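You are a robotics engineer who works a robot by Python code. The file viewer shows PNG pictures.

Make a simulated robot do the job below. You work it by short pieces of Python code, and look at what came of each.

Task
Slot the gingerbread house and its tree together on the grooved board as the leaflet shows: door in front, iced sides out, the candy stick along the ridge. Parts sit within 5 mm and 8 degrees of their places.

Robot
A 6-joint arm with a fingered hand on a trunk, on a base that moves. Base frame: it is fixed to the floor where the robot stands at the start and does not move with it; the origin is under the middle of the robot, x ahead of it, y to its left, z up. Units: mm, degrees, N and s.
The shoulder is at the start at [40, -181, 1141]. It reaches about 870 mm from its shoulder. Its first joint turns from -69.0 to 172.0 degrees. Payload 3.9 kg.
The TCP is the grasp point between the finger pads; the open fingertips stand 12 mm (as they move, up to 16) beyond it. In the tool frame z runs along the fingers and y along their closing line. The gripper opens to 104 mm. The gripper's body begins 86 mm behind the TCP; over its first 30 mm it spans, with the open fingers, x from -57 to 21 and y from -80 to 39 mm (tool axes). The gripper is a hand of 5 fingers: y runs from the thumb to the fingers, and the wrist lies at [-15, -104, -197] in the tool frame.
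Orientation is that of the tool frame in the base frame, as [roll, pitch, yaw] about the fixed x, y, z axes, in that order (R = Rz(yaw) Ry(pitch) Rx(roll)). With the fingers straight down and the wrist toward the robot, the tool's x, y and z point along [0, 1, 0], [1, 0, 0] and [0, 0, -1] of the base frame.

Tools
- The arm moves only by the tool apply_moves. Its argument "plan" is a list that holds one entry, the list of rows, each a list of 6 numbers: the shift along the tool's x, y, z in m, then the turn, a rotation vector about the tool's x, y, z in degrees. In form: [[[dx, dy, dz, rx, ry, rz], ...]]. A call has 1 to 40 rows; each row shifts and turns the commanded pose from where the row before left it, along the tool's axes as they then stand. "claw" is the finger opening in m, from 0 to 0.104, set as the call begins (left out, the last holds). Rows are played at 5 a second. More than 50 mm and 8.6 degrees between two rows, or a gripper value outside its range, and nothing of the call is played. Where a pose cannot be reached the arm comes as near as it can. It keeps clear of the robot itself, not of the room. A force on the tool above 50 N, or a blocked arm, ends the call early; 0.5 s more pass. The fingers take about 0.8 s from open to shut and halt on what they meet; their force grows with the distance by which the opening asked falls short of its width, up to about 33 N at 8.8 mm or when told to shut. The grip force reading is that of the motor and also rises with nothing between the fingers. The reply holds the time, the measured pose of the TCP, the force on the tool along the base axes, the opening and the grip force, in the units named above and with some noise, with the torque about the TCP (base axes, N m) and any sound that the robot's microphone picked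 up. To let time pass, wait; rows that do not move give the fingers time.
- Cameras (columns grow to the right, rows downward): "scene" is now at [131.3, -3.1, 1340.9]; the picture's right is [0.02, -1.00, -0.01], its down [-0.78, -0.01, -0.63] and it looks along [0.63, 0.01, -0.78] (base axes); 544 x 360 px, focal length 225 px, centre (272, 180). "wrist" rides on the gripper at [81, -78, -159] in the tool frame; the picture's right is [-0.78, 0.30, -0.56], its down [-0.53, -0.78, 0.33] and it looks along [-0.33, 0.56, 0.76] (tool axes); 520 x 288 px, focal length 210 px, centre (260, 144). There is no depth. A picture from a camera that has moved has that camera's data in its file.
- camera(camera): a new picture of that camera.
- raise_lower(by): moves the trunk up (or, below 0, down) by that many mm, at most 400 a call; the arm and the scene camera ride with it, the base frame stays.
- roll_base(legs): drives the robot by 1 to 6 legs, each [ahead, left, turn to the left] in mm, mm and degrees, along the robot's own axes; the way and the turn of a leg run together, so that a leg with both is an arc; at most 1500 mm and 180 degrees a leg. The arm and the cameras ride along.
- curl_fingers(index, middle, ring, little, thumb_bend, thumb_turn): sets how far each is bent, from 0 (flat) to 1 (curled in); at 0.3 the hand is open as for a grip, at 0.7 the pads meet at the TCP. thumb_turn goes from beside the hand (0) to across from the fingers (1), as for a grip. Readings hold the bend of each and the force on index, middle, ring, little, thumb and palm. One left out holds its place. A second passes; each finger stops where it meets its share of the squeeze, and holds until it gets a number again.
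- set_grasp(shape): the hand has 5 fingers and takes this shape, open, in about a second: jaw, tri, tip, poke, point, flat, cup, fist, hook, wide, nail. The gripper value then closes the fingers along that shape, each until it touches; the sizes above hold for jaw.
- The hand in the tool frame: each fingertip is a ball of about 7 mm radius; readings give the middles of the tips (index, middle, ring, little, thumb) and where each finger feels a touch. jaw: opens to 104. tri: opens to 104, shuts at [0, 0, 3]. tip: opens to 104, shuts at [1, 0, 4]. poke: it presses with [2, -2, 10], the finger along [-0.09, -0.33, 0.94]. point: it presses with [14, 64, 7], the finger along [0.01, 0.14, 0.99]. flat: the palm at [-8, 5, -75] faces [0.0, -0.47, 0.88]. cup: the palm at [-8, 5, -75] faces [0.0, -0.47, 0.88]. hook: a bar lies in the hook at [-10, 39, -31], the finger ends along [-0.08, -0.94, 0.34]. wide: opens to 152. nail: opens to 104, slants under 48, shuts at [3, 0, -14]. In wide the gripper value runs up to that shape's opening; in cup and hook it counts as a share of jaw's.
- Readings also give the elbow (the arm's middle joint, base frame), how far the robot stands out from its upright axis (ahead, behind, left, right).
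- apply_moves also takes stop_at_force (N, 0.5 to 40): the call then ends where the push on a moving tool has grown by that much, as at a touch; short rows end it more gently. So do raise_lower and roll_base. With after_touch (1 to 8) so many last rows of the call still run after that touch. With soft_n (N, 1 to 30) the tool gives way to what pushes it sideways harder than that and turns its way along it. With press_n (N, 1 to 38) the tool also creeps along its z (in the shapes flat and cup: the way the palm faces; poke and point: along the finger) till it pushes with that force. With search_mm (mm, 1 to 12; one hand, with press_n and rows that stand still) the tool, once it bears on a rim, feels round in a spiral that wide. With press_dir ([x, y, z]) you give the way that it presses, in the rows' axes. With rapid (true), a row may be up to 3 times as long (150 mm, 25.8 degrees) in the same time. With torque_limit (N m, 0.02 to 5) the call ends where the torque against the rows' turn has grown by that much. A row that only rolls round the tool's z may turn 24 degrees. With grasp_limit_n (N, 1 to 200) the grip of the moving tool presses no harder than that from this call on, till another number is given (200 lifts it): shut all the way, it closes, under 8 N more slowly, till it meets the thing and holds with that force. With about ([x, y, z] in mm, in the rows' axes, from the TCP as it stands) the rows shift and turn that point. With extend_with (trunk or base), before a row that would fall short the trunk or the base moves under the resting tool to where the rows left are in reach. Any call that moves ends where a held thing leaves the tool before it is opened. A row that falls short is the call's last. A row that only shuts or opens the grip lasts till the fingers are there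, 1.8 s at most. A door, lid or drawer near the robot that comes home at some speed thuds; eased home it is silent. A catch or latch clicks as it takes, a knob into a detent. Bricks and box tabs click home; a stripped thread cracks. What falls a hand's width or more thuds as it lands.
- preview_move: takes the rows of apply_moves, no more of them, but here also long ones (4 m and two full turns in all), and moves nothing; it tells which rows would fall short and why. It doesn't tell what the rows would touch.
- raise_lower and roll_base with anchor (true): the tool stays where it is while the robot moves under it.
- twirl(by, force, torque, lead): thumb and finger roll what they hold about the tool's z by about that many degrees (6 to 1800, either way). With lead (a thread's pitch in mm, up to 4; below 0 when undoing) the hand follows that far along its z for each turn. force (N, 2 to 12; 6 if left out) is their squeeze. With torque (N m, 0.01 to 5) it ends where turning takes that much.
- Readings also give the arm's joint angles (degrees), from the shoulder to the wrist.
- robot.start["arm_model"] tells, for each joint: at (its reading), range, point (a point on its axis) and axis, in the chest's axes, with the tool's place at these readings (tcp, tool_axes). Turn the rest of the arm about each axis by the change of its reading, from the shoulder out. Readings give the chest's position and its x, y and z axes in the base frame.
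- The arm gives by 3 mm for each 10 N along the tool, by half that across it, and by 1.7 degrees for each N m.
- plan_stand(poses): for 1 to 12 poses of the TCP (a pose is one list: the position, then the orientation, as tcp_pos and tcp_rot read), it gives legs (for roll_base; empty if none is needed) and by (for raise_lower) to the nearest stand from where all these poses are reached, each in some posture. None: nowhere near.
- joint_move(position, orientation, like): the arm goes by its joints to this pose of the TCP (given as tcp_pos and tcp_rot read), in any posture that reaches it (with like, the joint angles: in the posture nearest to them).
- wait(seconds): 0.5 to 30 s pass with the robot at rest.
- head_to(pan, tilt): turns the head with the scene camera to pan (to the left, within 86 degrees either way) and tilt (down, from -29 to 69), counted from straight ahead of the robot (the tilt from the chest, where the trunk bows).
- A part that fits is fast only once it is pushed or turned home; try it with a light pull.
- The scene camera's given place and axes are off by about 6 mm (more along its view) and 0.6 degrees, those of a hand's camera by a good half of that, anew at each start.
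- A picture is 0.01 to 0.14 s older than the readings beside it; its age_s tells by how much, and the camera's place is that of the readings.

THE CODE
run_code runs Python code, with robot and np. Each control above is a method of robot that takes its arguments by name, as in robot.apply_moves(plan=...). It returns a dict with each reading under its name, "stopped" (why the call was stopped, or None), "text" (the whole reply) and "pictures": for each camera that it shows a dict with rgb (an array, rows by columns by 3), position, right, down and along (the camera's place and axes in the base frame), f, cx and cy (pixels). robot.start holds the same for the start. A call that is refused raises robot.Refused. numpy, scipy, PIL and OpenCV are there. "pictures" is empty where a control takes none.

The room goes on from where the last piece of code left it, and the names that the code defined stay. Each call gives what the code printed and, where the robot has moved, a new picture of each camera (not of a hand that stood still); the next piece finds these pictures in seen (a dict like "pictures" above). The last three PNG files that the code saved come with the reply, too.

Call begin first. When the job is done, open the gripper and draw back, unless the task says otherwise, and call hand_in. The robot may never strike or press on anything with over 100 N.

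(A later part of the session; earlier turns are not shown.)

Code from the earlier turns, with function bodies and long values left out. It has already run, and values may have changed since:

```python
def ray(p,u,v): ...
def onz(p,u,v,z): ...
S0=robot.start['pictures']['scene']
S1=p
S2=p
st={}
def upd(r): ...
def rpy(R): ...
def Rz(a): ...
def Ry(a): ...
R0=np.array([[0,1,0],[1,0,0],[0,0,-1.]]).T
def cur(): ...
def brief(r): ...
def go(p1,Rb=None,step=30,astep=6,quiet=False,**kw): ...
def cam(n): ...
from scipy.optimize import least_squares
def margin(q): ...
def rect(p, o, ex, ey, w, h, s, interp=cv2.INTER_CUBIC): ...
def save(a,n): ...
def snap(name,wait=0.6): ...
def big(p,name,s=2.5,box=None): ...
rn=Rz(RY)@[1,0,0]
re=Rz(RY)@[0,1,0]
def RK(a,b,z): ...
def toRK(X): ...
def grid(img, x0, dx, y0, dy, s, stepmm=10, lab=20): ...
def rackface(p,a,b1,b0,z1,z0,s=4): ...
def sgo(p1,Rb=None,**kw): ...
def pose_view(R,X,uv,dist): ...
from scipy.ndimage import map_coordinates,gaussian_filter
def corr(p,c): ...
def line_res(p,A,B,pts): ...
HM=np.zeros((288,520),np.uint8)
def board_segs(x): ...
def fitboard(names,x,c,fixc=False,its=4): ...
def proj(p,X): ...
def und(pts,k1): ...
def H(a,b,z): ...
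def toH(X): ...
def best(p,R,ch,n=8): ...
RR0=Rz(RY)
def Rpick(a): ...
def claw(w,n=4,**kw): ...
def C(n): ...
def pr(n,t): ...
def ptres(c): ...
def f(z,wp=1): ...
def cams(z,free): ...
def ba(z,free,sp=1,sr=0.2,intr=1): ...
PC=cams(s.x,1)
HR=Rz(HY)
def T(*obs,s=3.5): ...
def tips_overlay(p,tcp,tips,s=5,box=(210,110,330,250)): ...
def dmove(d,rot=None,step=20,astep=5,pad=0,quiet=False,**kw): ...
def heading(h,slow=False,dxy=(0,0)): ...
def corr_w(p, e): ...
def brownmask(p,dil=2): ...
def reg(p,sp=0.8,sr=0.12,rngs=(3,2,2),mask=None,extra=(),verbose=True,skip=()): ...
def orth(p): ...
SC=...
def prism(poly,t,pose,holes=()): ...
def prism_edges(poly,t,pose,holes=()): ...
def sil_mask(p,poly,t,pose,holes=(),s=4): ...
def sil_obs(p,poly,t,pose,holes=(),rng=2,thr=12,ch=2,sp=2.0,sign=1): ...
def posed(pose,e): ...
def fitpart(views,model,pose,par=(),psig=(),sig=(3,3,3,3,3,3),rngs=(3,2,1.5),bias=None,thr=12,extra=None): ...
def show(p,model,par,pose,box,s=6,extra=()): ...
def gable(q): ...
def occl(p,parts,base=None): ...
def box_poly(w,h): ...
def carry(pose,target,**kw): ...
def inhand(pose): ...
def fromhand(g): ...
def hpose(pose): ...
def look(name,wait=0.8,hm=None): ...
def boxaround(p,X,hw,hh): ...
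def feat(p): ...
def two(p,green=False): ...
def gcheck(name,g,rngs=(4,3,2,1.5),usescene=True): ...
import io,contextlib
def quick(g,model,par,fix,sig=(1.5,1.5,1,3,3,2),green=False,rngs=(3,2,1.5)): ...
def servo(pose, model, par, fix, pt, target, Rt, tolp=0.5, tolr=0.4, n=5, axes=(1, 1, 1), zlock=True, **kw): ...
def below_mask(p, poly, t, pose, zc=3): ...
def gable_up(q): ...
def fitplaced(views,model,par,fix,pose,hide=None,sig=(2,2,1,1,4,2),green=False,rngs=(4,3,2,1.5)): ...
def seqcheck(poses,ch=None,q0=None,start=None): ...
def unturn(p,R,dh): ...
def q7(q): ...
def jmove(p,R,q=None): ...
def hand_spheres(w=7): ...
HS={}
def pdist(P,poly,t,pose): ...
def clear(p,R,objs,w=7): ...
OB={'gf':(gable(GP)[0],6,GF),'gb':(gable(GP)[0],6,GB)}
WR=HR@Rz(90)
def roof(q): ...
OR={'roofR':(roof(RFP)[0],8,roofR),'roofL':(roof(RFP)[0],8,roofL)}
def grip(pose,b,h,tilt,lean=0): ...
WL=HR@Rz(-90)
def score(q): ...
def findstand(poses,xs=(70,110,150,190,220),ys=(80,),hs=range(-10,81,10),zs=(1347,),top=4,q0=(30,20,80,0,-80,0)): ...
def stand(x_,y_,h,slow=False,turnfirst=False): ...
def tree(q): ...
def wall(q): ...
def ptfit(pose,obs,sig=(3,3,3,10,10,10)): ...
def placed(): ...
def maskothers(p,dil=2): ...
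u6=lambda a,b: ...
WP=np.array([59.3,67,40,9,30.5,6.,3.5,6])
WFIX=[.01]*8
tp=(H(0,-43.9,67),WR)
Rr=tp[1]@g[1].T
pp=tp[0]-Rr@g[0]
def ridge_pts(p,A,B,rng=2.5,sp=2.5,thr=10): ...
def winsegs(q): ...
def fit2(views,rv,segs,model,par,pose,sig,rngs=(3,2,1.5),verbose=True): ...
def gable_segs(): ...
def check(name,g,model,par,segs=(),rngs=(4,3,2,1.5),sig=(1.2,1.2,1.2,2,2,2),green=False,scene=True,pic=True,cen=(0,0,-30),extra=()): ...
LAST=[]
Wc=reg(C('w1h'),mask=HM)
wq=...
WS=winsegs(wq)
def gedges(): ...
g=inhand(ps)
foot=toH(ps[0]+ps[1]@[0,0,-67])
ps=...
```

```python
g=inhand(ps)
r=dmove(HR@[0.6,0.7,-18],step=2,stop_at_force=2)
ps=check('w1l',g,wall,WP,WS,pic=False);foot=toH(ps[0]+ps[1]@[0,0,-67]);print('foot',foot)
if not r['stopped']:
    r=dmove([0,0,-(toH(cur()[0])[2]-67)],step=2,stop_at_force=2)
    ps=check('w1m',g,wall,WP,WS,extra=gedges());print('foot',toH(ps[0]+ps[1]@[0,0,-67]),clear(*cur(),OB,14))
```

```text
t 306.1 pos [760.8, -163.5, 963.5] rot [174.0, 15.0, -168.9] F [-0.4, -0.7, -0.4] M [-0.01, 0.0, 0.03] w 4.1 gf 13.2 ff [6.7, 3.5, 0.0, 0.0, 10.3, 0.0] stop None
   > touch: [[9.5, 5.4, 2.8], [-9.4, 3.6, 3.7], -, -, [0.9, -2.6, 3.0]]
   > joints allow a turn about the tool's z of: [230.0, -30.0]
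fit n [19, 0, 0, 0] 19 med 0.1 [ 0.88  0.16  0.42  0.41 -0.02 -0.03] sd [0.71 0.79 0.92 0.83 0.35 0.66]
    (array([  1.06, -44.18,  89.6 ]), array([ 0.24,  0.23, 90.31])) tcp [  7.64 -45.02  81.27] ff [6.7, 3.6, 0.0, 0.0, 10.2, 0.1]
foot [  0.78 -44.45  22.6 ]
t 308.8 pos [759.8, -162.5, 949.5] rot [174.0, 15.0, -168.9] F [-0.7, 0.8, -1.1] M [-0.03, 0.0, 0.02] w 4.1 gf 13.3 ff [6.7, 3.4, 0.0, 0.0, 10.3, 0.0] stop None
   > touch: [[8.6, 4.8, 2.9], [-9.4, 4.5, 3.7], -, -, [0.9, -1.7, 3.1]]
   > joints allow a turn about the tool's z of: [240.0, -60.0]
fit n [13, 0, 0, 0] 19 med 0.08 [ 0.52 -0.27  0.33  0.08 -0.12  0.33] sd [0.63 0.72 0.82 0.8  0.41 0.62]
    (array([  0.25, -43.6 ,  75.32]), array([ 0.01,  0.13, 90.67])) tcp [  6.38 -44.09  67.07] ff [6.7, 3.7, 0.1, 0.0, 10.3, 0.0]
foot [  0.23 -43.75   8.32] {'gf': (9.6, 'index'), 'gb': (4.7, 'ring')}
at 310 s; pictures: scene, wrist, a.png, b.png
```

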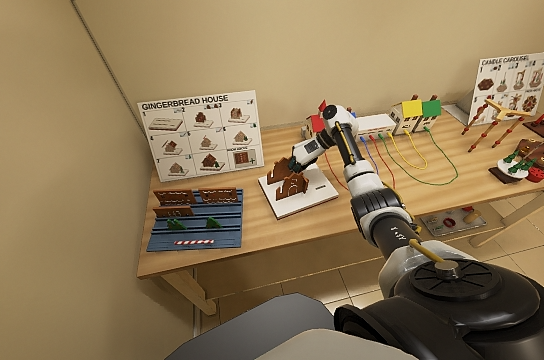

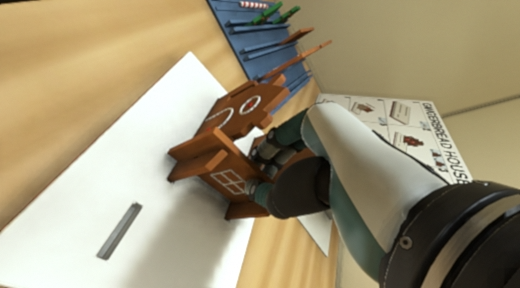

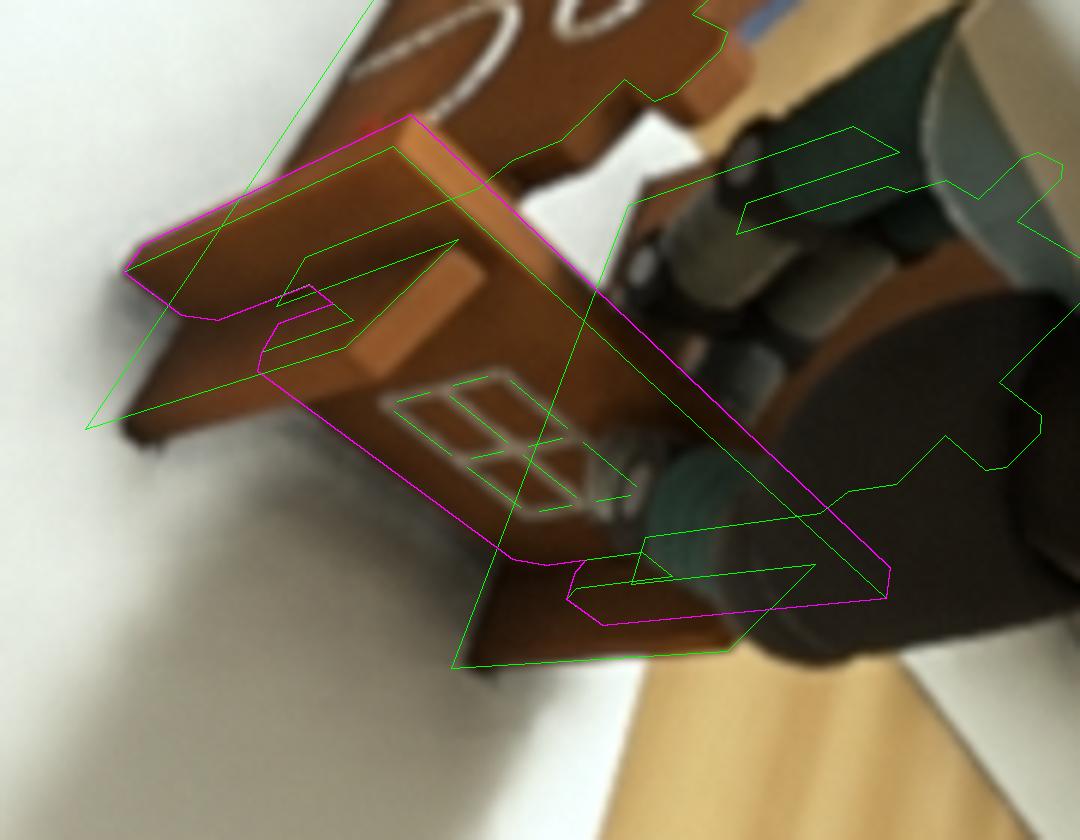

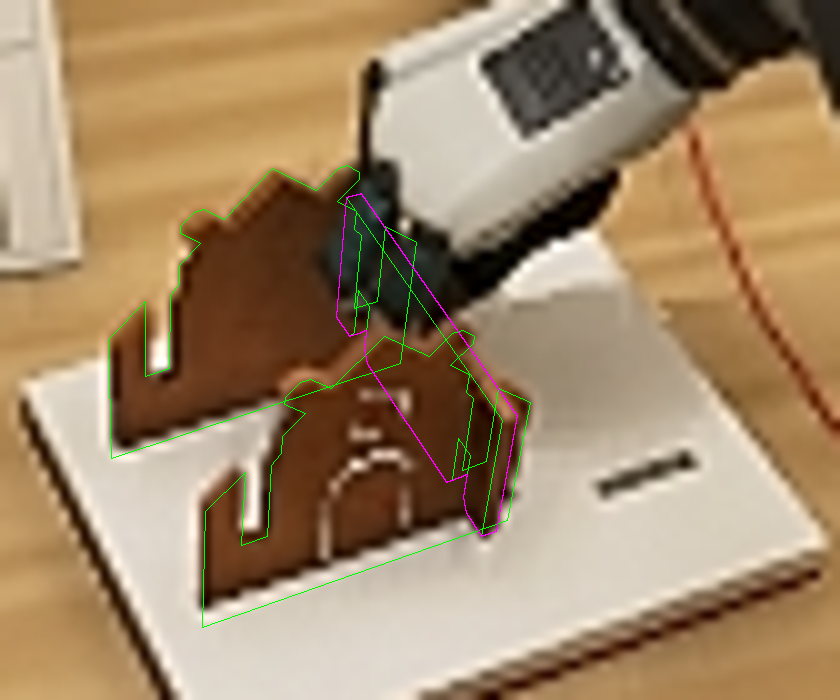

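```python
r=claw(15,4);brief(r)
r=dmove(HR@[-4,0,30],step=5,stop_at_force=3)
r=dmove(HR@[-10,-15,50],step=12)
with contextlib.redirect_stdout(io.StringIO()): Wc,Sc=look('h4')
Wc['hmask']=Wc['mask']
pWR=fit2(two(maskothers(Wc))+two(maskothers(Sc)),Wc,WS,wall,WP,(H(0,-43.9,67),WR),(2,2,3,2,3,2));print(hpose(pWR))
ex=gedges()+[(pWR[0]+pWR[1]@A,pWR[0]+pWR[1]@B) for A,B in WS]
save(show(Wc,wall,WP,pWR,boxaround(Wc,H(0,-20,50),90,70),6,ex),'a.png')
```

```text
t 311.1 pos [759.4, -163.0, 949.5] rot [174.0, 15.0, -168.9] F [-0.2, 0.4, -0.5] M [-0.02, -0.02, -0.01] w 15.9 gf 0.1 ff [0.0, 0.0, 0.0, 0.0, 0.0, 0.0] stop None
   > mean force: [0.04, -0.22, -0.22]
   > joints allow a turn about the tool's z of: [240.0, -60.0]
t 313.1 pos [754.9, -163.3, 979.0] rot [174.0, 14.9, -168.9] F [0.1, -0.2, 0.4] M [0.01, -0.01, 0.03] w 15.9 gf 0.1 ff [0.0, 0.1, 0.1, 0.0, 0.0, 0.1] stop None
   > joints allow a turn about the tool's z of: [220.0, -20.0]
t 314.5 pos [746.8, -178.5, 1030.7] rot [174.1, 15.0, -168.9] F [-0.5, 0.4, -1.4] M [0.01, -0.01, 0.0] w 15.9 gf 0.2 ff [0.1, 0.1, 0.0, 0.0, 0.0, 0.0] stop None
   > joints allow a turn about the tool's z of: [200.0, -10.0]
fit n [17, 0, 0, 0] 22 med 0.07 [ 0.43 -0.8   2.64 -0.04 -0.28  0.98] sd [1.1  1.22 2.05 1.23 0.44 0.66]
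(array([  0.8 , -43.47,  69.64]), array([-0.04, -0.28, 90.98]))
at 315 s; pictures: scene, wrist, a.png
```

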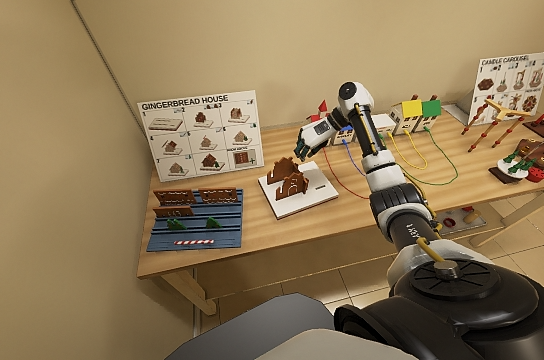

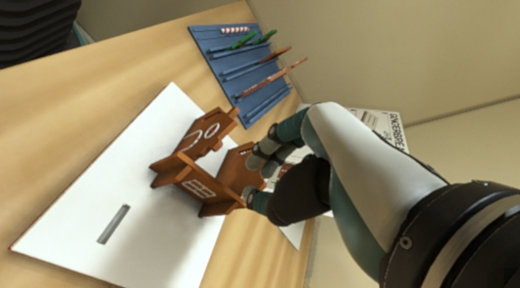

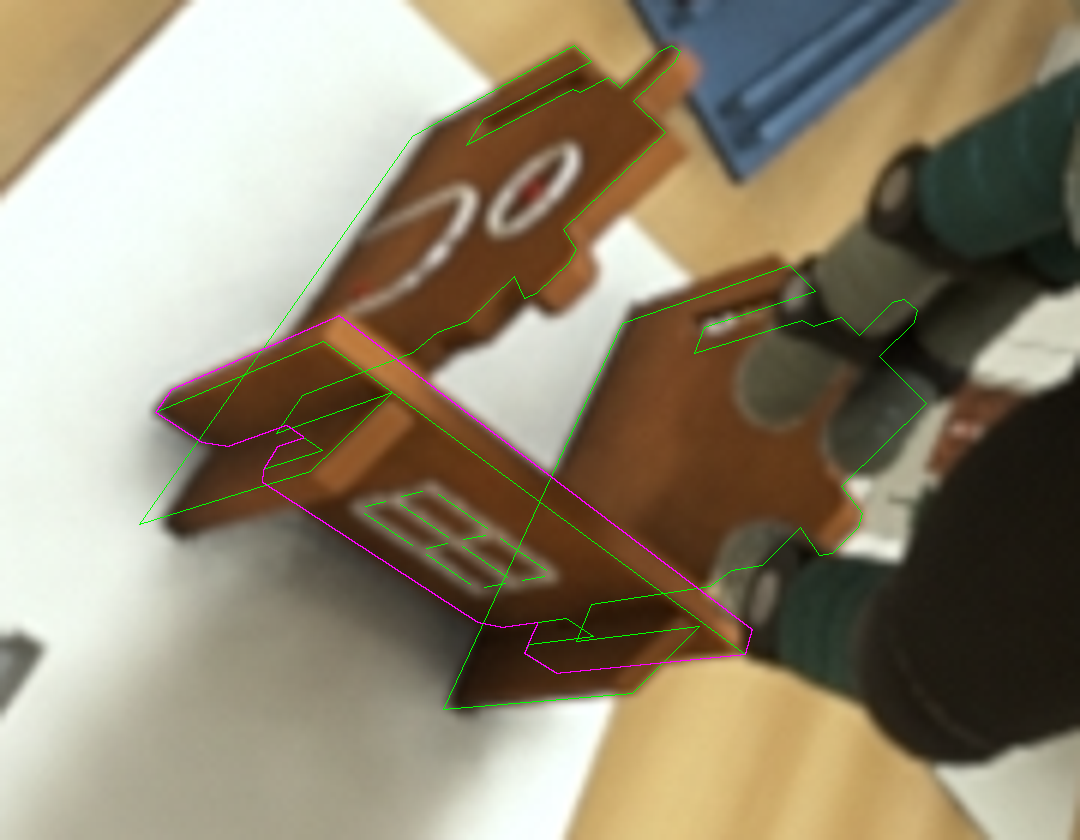

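```python
Wa=Wc
sgo(H(-10,-130,170),HR@Rz(60)@Ry(-10)@R0,quiet=True)
sgo(H(20,-130,100),HR@Rz(65)@Ry(-30)@R0,quiet=True)
with contextlib.redirect_stdout(io.StringIO()): Wc,Sc=look('h5')
Wc['hmask']=Wc['mask']
pWR=fit2(two(maskothers(Wc))+two(maskothers(Wa))+two(maskothers(Sc)),Wc,WS,wall,WP,(H(0,-43.9,67),WR),(2,2,3,2,3,2));print(hpose(pWR))
ex=gedges()+[(pWR[0]+pWR[1]@A,pWR[0]+pWR[1]@B) for A,B in WS]
save(show(Wc,wall,WP,pWR,boxaround(Wc,H(0,-20,50),100,85),5,ex),'a.png')
```

```text
NOT MOVED [ 787.9  -245.08  982.23] [150.     0.   165.12] (-99, array([ 51.61,  39.34,  27.93,  89.54, -98.64, -96.77])) would fall short: row 3 (row 3: the arm is stretched; short by 23.0 mm and 7.0 degrees; the last pose is in reach with the trunk moved by -100.0 mm; with extend_with the robot looks for a place from which the rows are in reach)
fingertips at the last pose, as now bent (base frame): [[782.0, -228.0, 987.0], [800.0, -233.0, 987.0], [803.0, -284.0, 1028.0], [812.0, -290.0, 1033.0], [784.0, -255.0, 973.0]]
Traceback (most recent call last):
  File "code86", line 4, in <module>
    sgo(H(20,-130,100),HR@Rz(65)@Ry(-30)@R0,quiet=True)
    ~~~^^^^^^^^^^^^^^^^^^^^^^^^^^^^^^^^^^^^^^^^^^^^^^^^
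  File "code20", line 17, in sgo
    print('NOT MOVED',p1,rpy(Rb),pathcheck(p1,Rb),r['text']); raise RuntimeError('reach')
                                                              ^^^^^^^^^^^^^^^^^^^^^^^^^^^
RuntimeError: reach
at 317 s; pictures: scene, wrist
```

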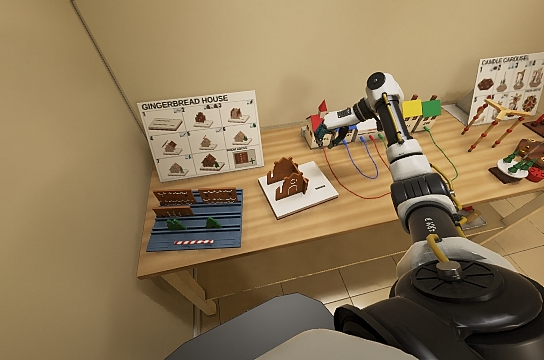

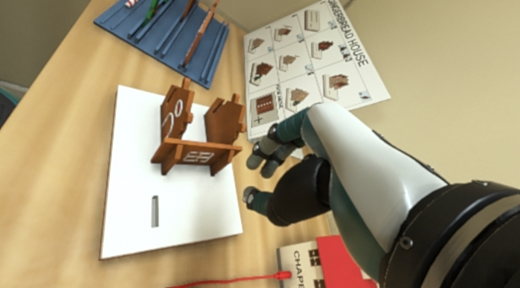

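```python
with contextlib.redirect_stdout(io.StringIO()): Wc,Sc=look('h5')
Wc['hmask']=Wc['mask']
pWR=fit2(two(maskothers(Wc))+two(maskothers(Wa))+two(maskothers(Sc)),Wc,WS,wall,WP,(H(0,-43.9,67),WR),(2,2,3,2,3,2));print(hpose(pWR))
ex=gedges()+[(pWR[0]+pWR[1]@A,pWR[0]+pWR[1]@B) for A,B in WS]
save(show(Wc,wall,WP,pWR,boxaround(Wc,H(0,-20,60),70,60),8,ex),'a.png')
```

```text
fit n [27, 7, 17, 0, 0, 0] 19 med 0.07 [ 0.63 -0.65  2.55 -0.3  -0.33  1.09] sd [0.78 0.82 1.4  0.97 0.28 0.52]
(array([  0.65, -43.27,  69.55]), array([-0.3 , -0.33, 91.09]))
at 318 s; pictures: scene, wrist, a.png
```

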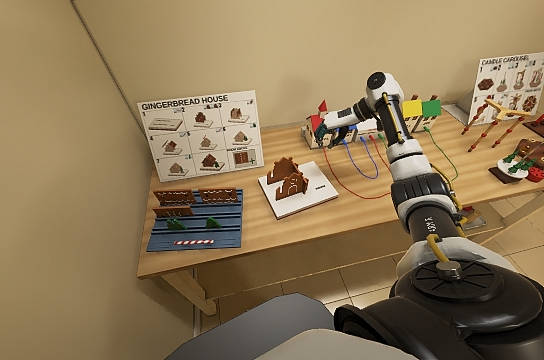

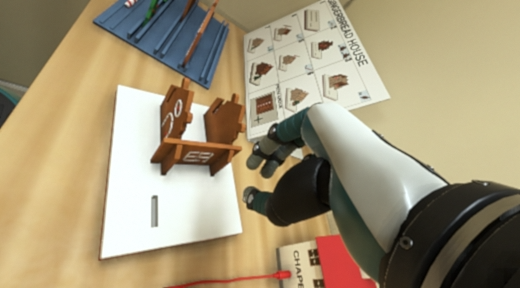

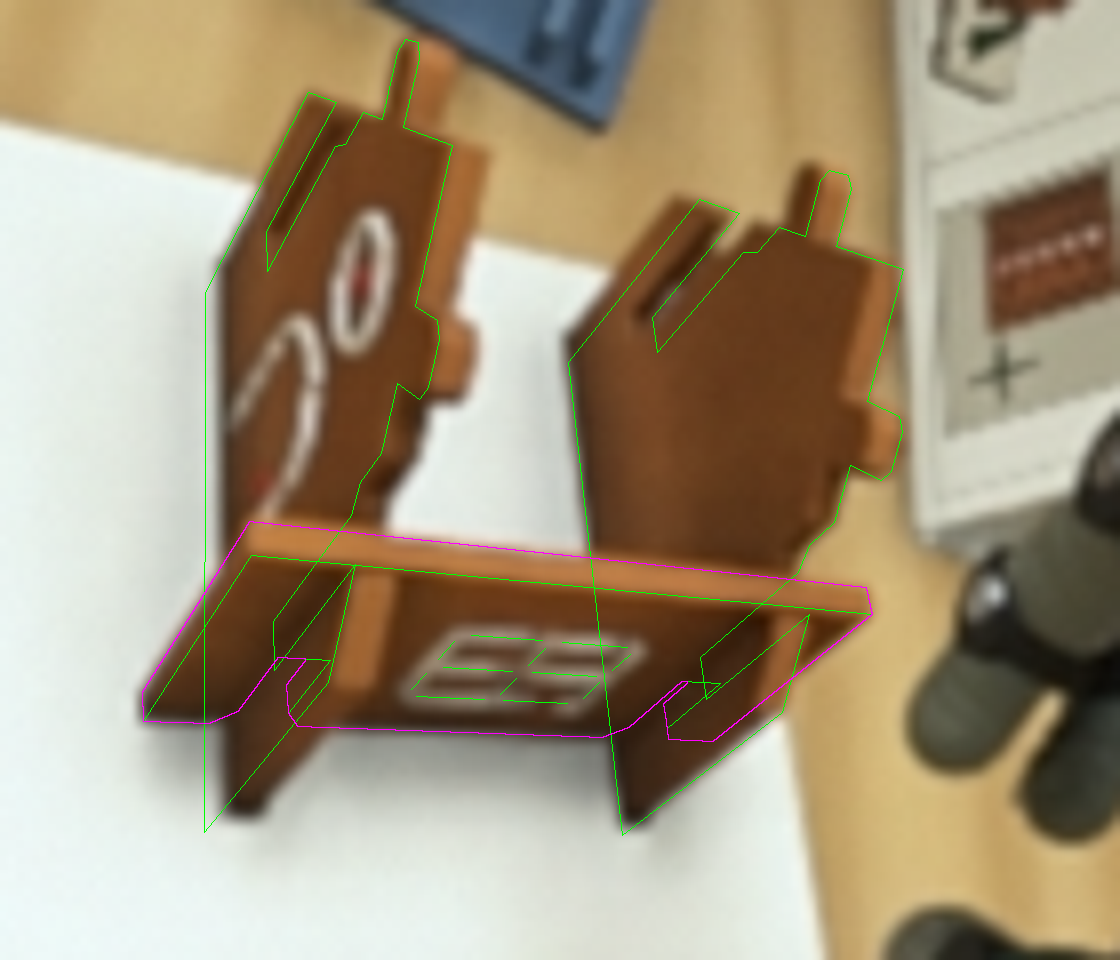

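```python
OB['wr']=(wall(WP)[0],6,pWR)
for tilt,b in ((12,0),(14,-2),(16,-4)):
    p,R=grip((H(0,43.9,68+8),WL),b,-10,tilt,3);print(tilt,b,clear(p,R,OB,16))
    _=findstand([(p,R),(p+[0,0,80],R)],xs=(130,150,170,190),ys=(115,),hs=range(0,21,4),q0=(40,0,50,-50,-100,80),top=2)
def treeA(q):
    h=[(4.5,-37),(4.5,0),(12,0),(19,-22),(16,-22),(27,-45),(23,-45),(33,-68),(20,-68),(20,-79)]
    h=[np.array(x,float) for x in h]
    return h+[x*[-1,1] for x in h[::-1]],6,()
PC['w1a']=C('w1a')
save(np.vstack([rackface(PC['w1a'],591.5,470,220,960,860,5),rackface(PC['r4'],591.5,470,220,960,860,5)]),'a.png')
```

```text
12 0 {'gf': (7.3, 'little'), 'gb': (5.9, 'index'), 'wr': (47.9, 'index')}
(6, 130, 115, 12, 1347, [array([ 49.,  -3.,  38., -41., -99.,  88.]), array([  50.,   -3.,   49.,  -44., -109.,   79.])])
(5, 130, 115, 8, 1347, [array([ 53.,  -6.,  29., -43., -96.,  90.]), array([  54.,   -7.,   43.,  -45., -106.,   81.])])
14 -2 {'gf': (8.4, 'little'), 'gb': (6.0, 'index'), 'wr': (47.6, 'index')}
(5, 130, 115, 8, 1347, [array([ 55.,  -6.,  25., -43., -96.,  91.]), array([  55.,   -7.,   40.,  -45., -107.,   80.])])
(5, 130, 115, 12, 1347, [array([  50.,   -3.,   34.,  -41., -100.,   88.]), array([  52.,   -3.,   46.,  -43., -110.,   79.])])
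16 -4 {'gf': (8.2, 'ring'), 'gb': (6.1, 'index'), 'wr': (47.2, 'index')}
(5, 130, 115, 8, 1347, [array([ 58.,  -6.,  19., -42., -95.,  92.]), array([  56.,   -7.,   37.,  -45., -107.,   80.])])
(5, 130, 115, 12, 1347, [array([  52.,   -3.,   31.,  -41., -100.,   88.]), array([  53.,   -3.,   44.,  -43., -110.,   78.])])
at 318 s; pictures: a.png
```

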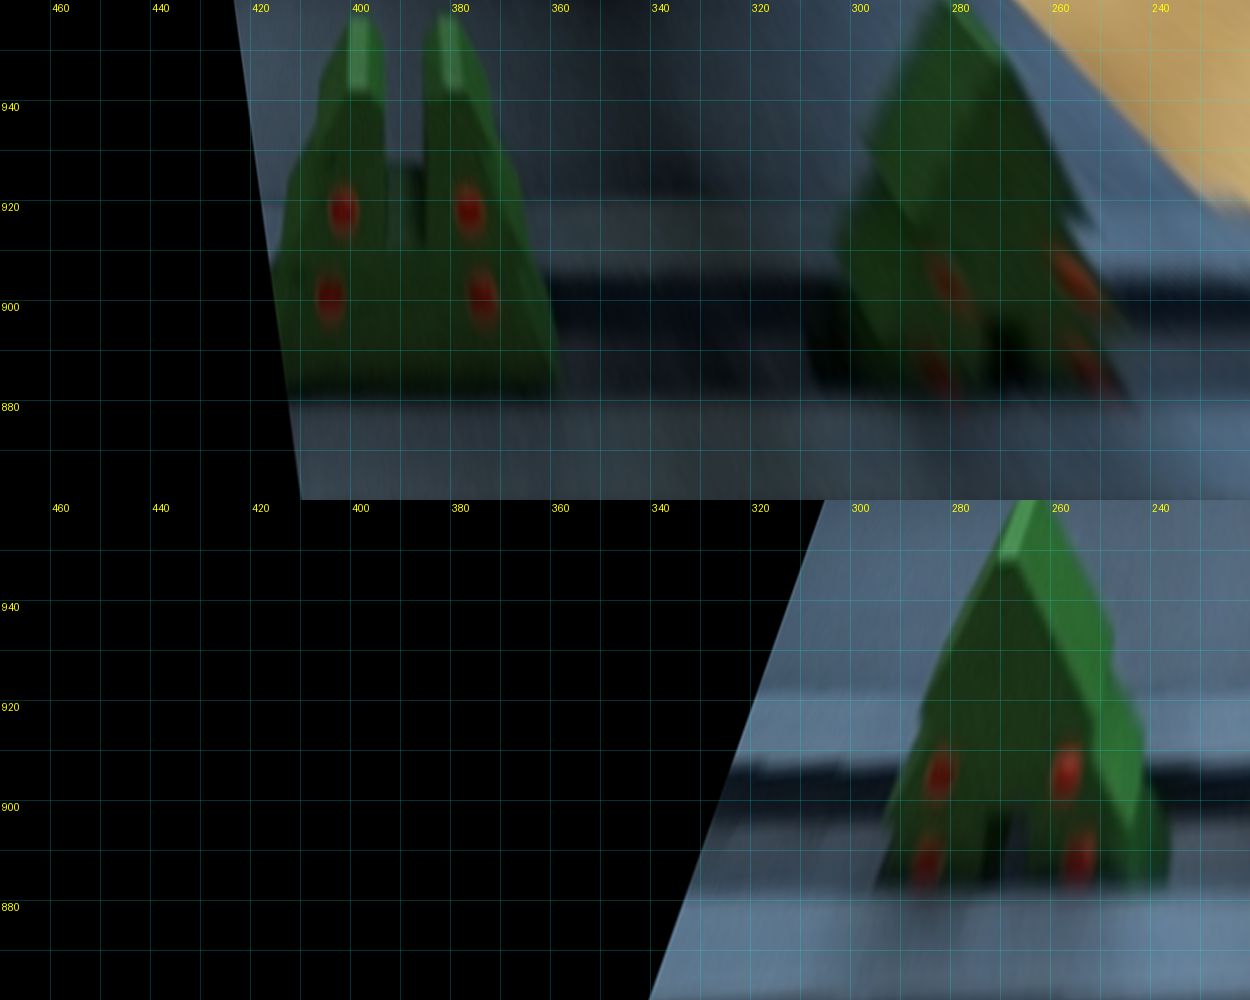

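```python
OR['treeA']=(treeA(0)[0],6,(RK(594.5,389,942),RR0))
wallL=(RK(644.5,402,936),RR0)
pW,RW=grip(wallL,-2,-10.5,14,8);pW=pW-1.2*rn
print([clear(pW-RW[:,2]*s,RW,OR,16) for s in (0,10)])
way=[([740,-240,1090],Rz(30)@R0),([700,-220,1080],Rz(-40)@RW)]
seqcheck(way)
for p,R in way: sgo(p,R,quiet=True)
stand(80,78,54)
upd(robot.head_to(pan=-35,tilt=48))
sgo(pW-RW[:,2]*100,RW,step=20,quiet=True)
sgo(pW-RW[:,2]*35,RW,step=10)
snap('w2a');p=C('w2a')
save(np.hstack([show(p,wall,WP,wallL,(120,100,320,260),5),tips_overlay(p,p['tcp'],[st['fingertips'][i] for i in (0,1,4)],5,(210,100,330,260))]),'a.png')
```

```text
[{'roofR': (60.0, 'little'), 'roofL': (4.2, 'middle'), 'treeB': (106.3, 'little'), 'treeA': (8.0, 'thumb')}, {'roofR': (66.3, 'little'), 'roofL': (8.5, 'index'), 'treeB': (111.4, 'little'), 'treeA': (11.3, 'thumb')}]
   [ 740 -240 1090] 23.0 [ 20.14  52.21 102.33  61.03 -80.6   -6.56]
   [ 700 -220 1080] 8.8 [  27.27    8.39   98.18  -39.05 -106.16   37.2 ]
t 326.8 pos [672.2, 207.5, 1079.4] rot [172.1, 14.0, 79.7] F [-0.1, 0.6, 0.6] M [-0.03, 0.0, 0.0] w 15.9 gf 0.0 ff [0.0, 0.1, 0.0, 0.0, 0.1, 0.0] stop None
[77.5, 82.8, 53.4]
t 331.5 pos [700.5, 290.7, 962.4] rot [171.8, 13.5, 78.0] F [-0.3, -1.0, 0.0] M [0.02, 0.0, 0.01] w 15.9 gf 0.0 ff [0.2, 0.0, 0.0, 0.1, 0.0, 0.0] stop None
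   > joints allow a turn about the tool's z of: [50.0, -140.0]
at 332 s; pictures: scene, wrist, a.png
```

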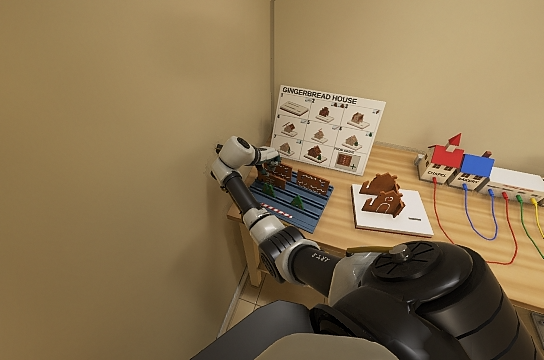

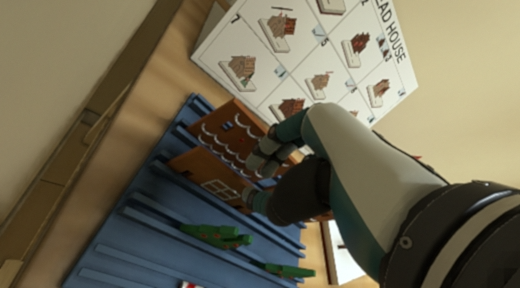

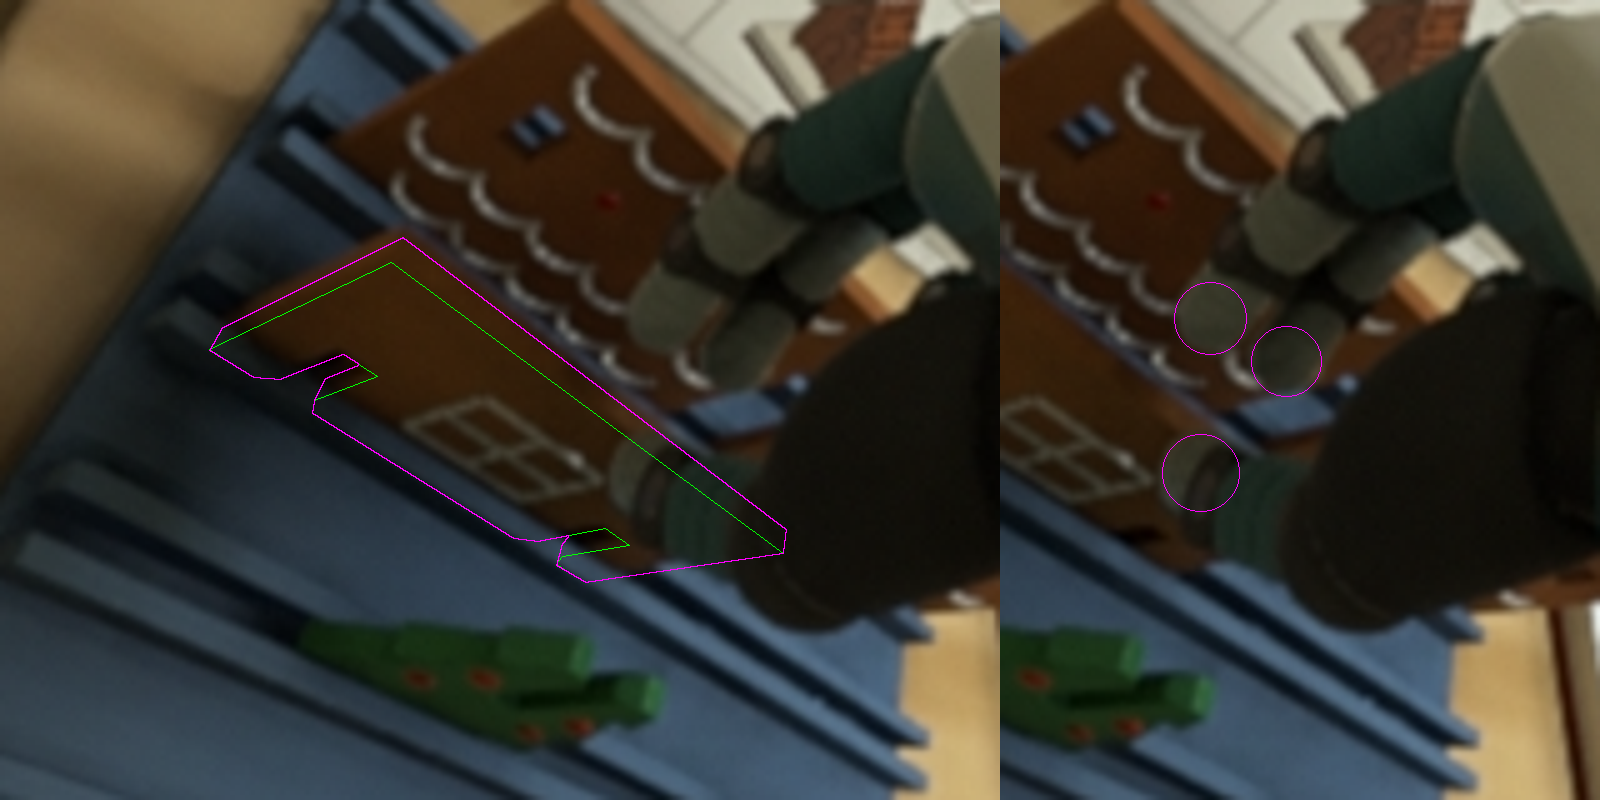

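```python
print('camera at',C('w2a')['position'])
wallL=(RK(645.4,403,936),RR0)
pW,RW=grip(wallL,-2,-10.5,14,8);pW=pW-1.2*rn
r=go(pW-RW[:,2]*15,RW,step=5,stop_at_force=2.5,quiet=True);print(toRK(cur()[0]),toRK(pW-RW[:,2]*15))
r=go(pW,RW,step=3,stop_at_force=2.5)
print(toRK(cur()[0]),toRK(pW))
if not r['stopped']:
    r=claw(0,7,grasp_limit_n=13);brief(r);print(r['fingertips'])
    gW=inhand(wallL)
    r=dmove([0,0,25],step=4,stop_at_force=6)
    big(snap('w2c'),'a.png',4,(100,90,340,288))
```

```text
camera at [ 621.93  422.98 1088.38]
[641.45 406.83 943.3 ] [641.7  405.48 943.28]
t 335.4 pos [701.3, 283.1, 929.1] rot [171.6, 14.0, 78.0] F [-0.2, 0.3, -0.1] M [0.02, 0.01, -0.01] w 15.9 gf 0.0 ff [0.1, 0.1, 0.1, 0.0, 0.0, 0.0] stop None
   > joints allow a turn about the tool's z of: [40.0, -140.0]
[641.   401.36 929.1 ] [643.73 401.85 928.86]
t 337.7 pos [701.1, 282.9, 929.5] rot [172.1, 14.3, 78.1] F [1.0, 1.5, 0.0] M [-0.01, -0.01, -0.02] w 3.3 gf 13.4 ff [6.4, 5.3, 0.0, 0.1, 10.8, 0.0] stop None
   > mean force: [0.94, 0.3, 0.18]
   > touch: [[7.9, 3.4, 4.4], [-8.5, 3.2, 2.3], -, -, [-0.2, -3.9, 2.8]]
   > joints allow a turn about the tool's z of: [40.0, -140.0]
[[7.9, 6.3, 4.6], [-7.5, 8.4, 3.1], [-24.8, -5.8, -65.2], [-37.0, -4.8, -69.8], [0.8, -9.1, 2.5]]
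t 339.5 pos [702.5, 283.1, 954.5] rot [172.1, 14.3, 78.1] F [-0.4, -0.4, -0.6] M [0.0, 0.01, -0.01] w 3.3 gf 13.3 ff [6.3, 5.3, 0.1, 0.0, 11.6, 0.0] stop None
   > touch: [[7.5, 3.4, 4.4], [-7.6, 2.6, 2.7], -, -, [0.4, -4.2, 2.6]]
   > joints allow a turn about the tool's z of: [50.0, -140.0]
at 340 s; pictures: scene, wrist, a.png
```

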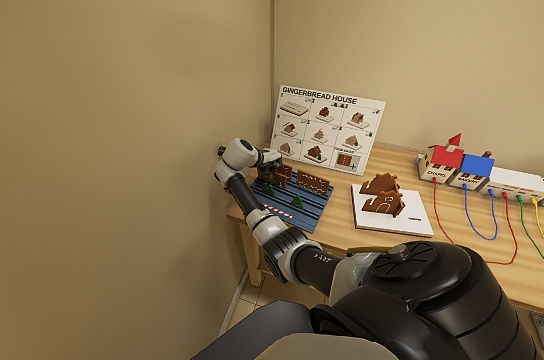

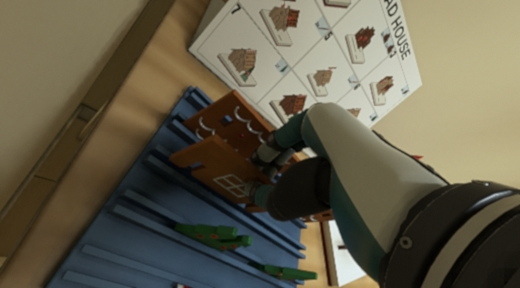

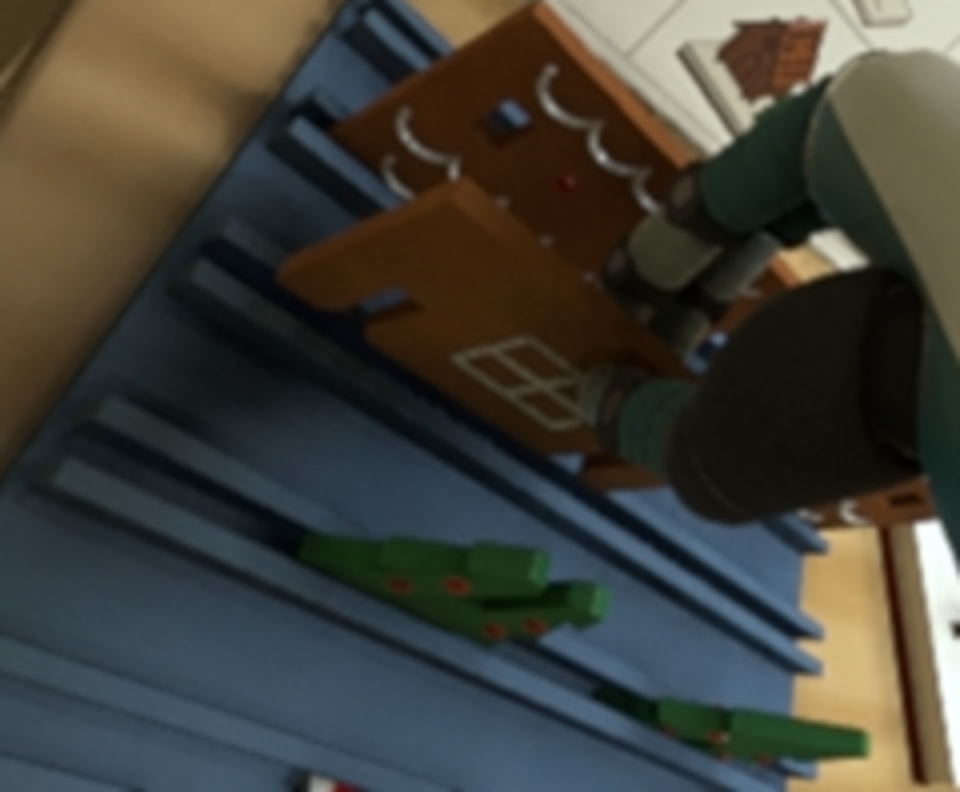

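```python
dmove(re*-25+[0,0,30],step=8,quiet=True)
sgo(RK(660,300,1085),step=12)
print(st['joint angles'])
a0=corr(S0,SC);a2=corr(S2,SC);a1=corr(S1,SC)
# room corner line, seen in two head pictures
def planeof(p,uv1,uv2):
    o,d1=ray(p,*uv1);_,d2=ray(p,*uv2);n=np.cross(d1,d2);return n/np.linalg.norm(n),o
Sx=corr(cam('scene'),SC)
big(a0,'a.png',5,(130,0,230,120));big(Sx,'b.png',5,(220,0,340,160))
print(onz(a1,262,190,0),onz(a1,272,175,0),onz(a1,240,218,0))
```

```text
t 344.2 pos [701.4, 181.7, 1083.0] rot [172.1, 14.3, 78.1] F [0.6, 0.7, 0.7] M [0.01, -0.01, 0.03] w 2.8 gf 13.4 ff [6.0, 5.8, 0.1, 0.0, 11.7, 0.1] stop None
   > touch: [[9.3, 2.0, 3.3], [-8.4, 3.6, 2.9], -, -, [0.4, -3.6, 2.9]]
   > joints allow a turn about the tool's z of: [30.0, -120.0]
[27.3, 15.0, 0.0, 97.7, -32.8, -107.5, 38.7]
[414.38 440.9    0.  ] [534.17 447.55   0.  ] [194.26 446.19   0.  ]
at 344 s; pictures: scene, wrist, a.png, b.png
```

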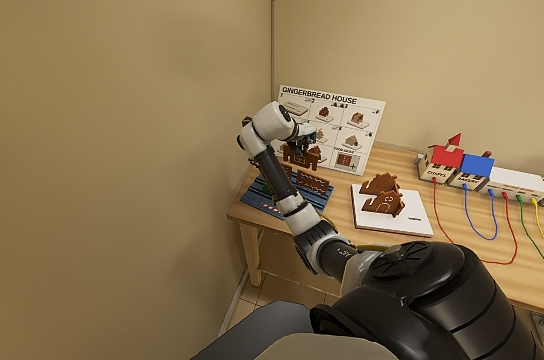

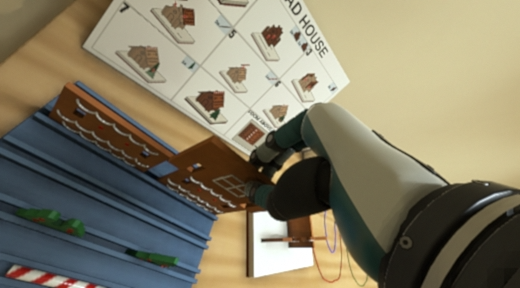

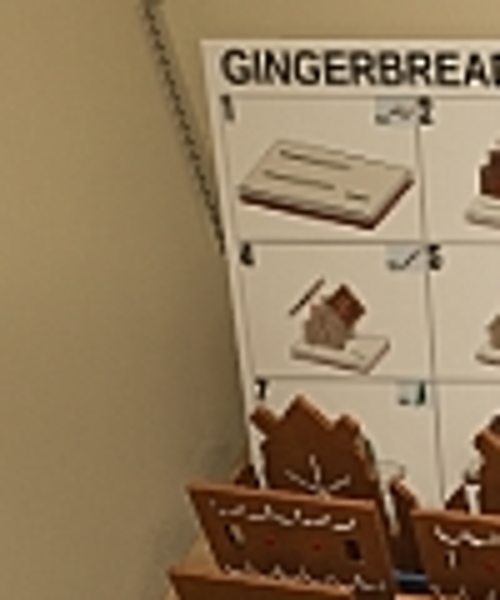

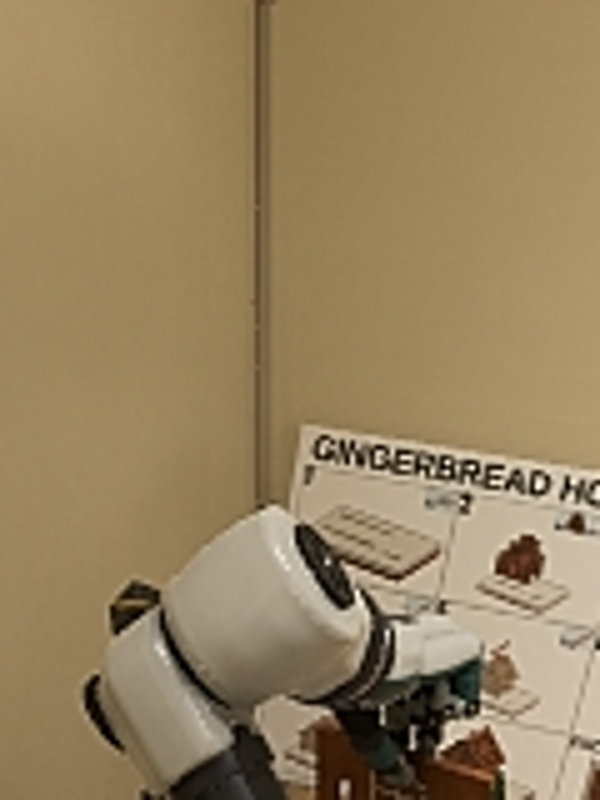

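```python
A=[];bb=[]
for p,uv in ((a0,(159.6,1)),(a0,(174,49)),(Sx,(272,2)),(Sx,(272,100)),(C('w3'),(4,92)),(C('w3'),(85,222))):
    o,d=ray(p,*uv);n=np.array([-d[1],d[0]]);n/=np.linalg.norm(n);A.append(n);bb.append(n@o[:2])
print('corner',np.linalg.lstsq(np.array(A),np.array(bb),rcond=None)[:2])
dmove([0,0,10],quiet=True)
stand(148,108,10,slow=True,turnfirst=True)
upd(robot.head_to(pan=-20,tilt=50))
p0,Ra=cur()
tgt=(H(0,100,67+135),WL);cp_=fromhand(gW);D=tgt[1]@cp_[1].T;pT=tgt[0]+D@(p0-cp_[0]);RTg=D@Ra
print(rpy(D),p0)
way=[(H(0,0,208),Rz(-15)@Ra),(H(0,60,200),RTg),(H(0,110,190),RTg),(H(0,110,110),RTg),(H(0,44,140),RTg),(H(0,44,65),RTg)]
seqcheck(way)
```

```text
corner (array([1146.31,  428.4 ]), array([11.43]))
t 353.3 pos [670.5, -248.0, 1094.2] rot [172.2, 14.2, 34.8] F [0.8, 0.3, -0.7] M [-0.01, 0.01, 0.0] w 3.1 gf 12.8 ff [6.3, 5.4, 0.0, 0.0, 11.7, 0.1] stop None
   > touch: [[8.4, 1.9, 4.3], [-8.2, 3.5, 3.0], -, -, [0.0, -4.2, 2.0]]
[149.0, 109.5, 10.2]
[ -0.14   0.03 -26.48] [ 671.6 -249.  1093.1]
   [ 745.37 -120.62 1090.23] 7.0 [  48.21   -3.16   61.96  -51.52 -107.74   58.93]
   [ 734.83  -61.55 1082.23] 0.2 [  53.06   -8.93   50.23  -53.68 -114.84   74.82]
   [ 726.04  -12.33 1072.23] -0.8 [  53.34  -14.05   46.76  -55.31 -115.78   79.9 ]
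   [726.04 -12.33 992.23] -0.2 [  50.33  -13.46   37.75  -51.8  -107.93   89.65]
   [ 737.64  -77.3  1022.23] 6.2 [  49.73   -7.15   45.62  -50.55 -108.76   80.52]
   [737.64 -77.3  947.23] 6.9 [ 49.03  -6.8   33.11 -47.88 -99.86  90.61]
at 354 s; pictures: scene, wrist
```

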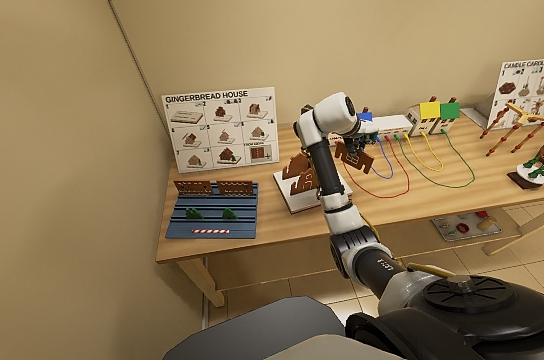

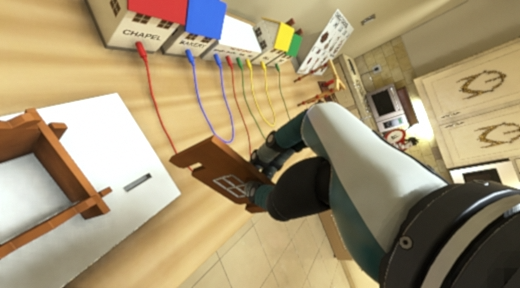

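```python
p=C('w2a')
for z in (0,80):
    im=grid(rect(p,(800,520,z),(0,-1,0),(-1,0,0),200,500,2),520,-1,800,-1,2)
    if z==0: i0=im
im2=grid(rect(corr(S1,SC),(800,520,0),(0,-1,0),(-1,0,0),200,500,2),520,-1,800,-1,2)
im3=grid(rect(corr(S1,SC),(800,520,80),(0,-1,0),(-1,0,0),200,500,2),520,-1,800,-1,2)
save(np.hstack([i0,im,im2,im3]),'a.png')
```

```text
at 354 s; pictures: a.png
```

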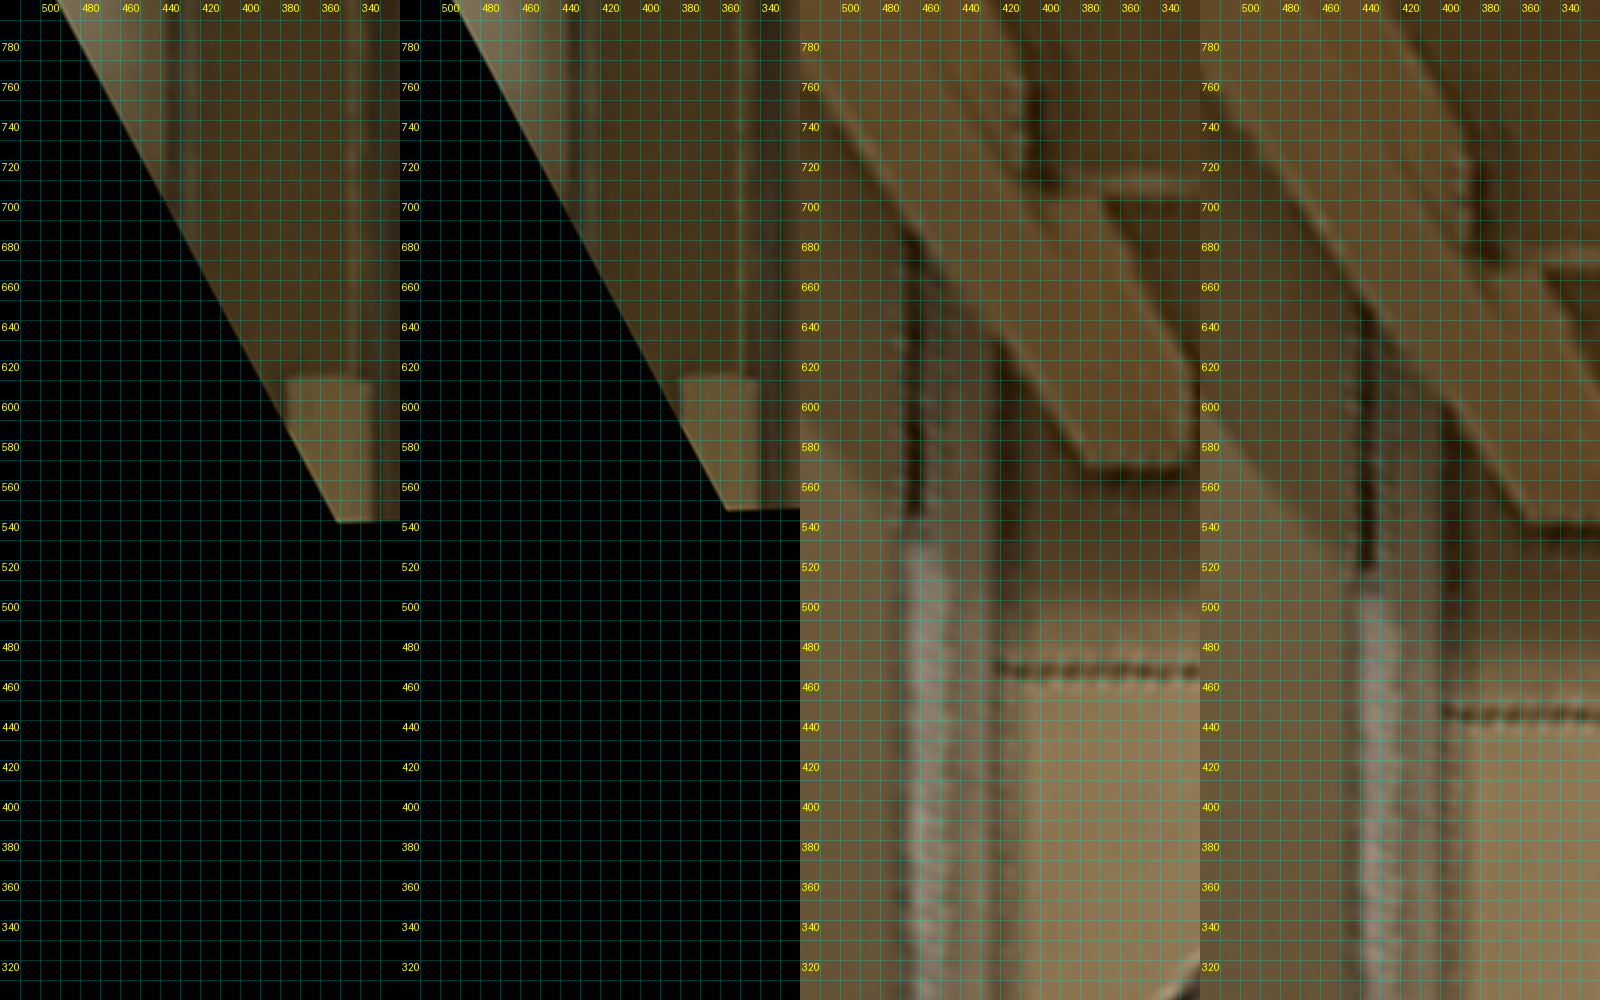

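```python
KNOWN=('clock','tcp_pos','tcp_rot','contact_force','moment','gripper_width','grip_force','shape','bend','finger forces','fingertips','joint angles','elbow','trunk travel left (down, up)','robot x, y, heading','stands out','chest position','chest axes','head pan, tilt','touch','mean force',"joints allow a turn about the tool's z of")
def upd(r):
    for k,v in r.items():
        if k not in('pictures',): st[k]=v
    for l in r.get('text','').split('\n'):
        if l.split(':')[0] not in KNOWN and not l.startswith('stopped in row'): print('   !',l)
    if np.linalg.norm(r.get('contact_force',[0]))>4: print('   ! force',r['contact_force'])
    return r
def brief(r):
    print('t',r['clock'],'pos',r['tcp_pos'],'rot',r['tcp_rot'],'F',r['contact_force'],'w',r['gripper_width'],'gf',r['grip_force'],'ff',r['finger forces'],'stop',str(r['stopped'])[:40],'q',r['joint angles'])
def ymax(p,R):
    Sp,N=HS[7];P=Sp[:,:3]@R.T+p;return (P[:,1]+Sp[:,3]).max()
_sgo=sgo
def sgo(p1,Rb=None,**kw):
    R=cur()[1] if Rb is None else Rb
    if ymax(np.array(p1,float),R)>425: raise RuntimeError('too near the room wall %.0f'%ymax(np.array(p1,float),R))
    return _sgo(p1,Rb,**kw)
ps=check('w2d',gW,wall,WP,WS,rngs=(8,6,4,3,2,1.5),sig=(2,2,2,4,6,4))
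g=inhand(ps);print(g[0],rpy(R0@g[1]))
```

```text
fit n [0, 76, 1, 21] 16 med 0.08 [-3.24  0.65 -0.32 -0.96 -1.08  1.12] sd [0.64 0.34 0.74 0.31 0.28 0.29]
    (array([ -92.35, -113.5 ,  217.06]), array([ -0.87,  -0.98, -62.39])) tcp [ -95.18 -113.42  210.87] ff [6.3, 5.5, 0.1, 0.0, 11.7, 0.0]
[ 0.95  2.14 -6.39] [13.67  6.12  2.62]
at 355 s; pictures: scene, wrist, a.png, b.png
```

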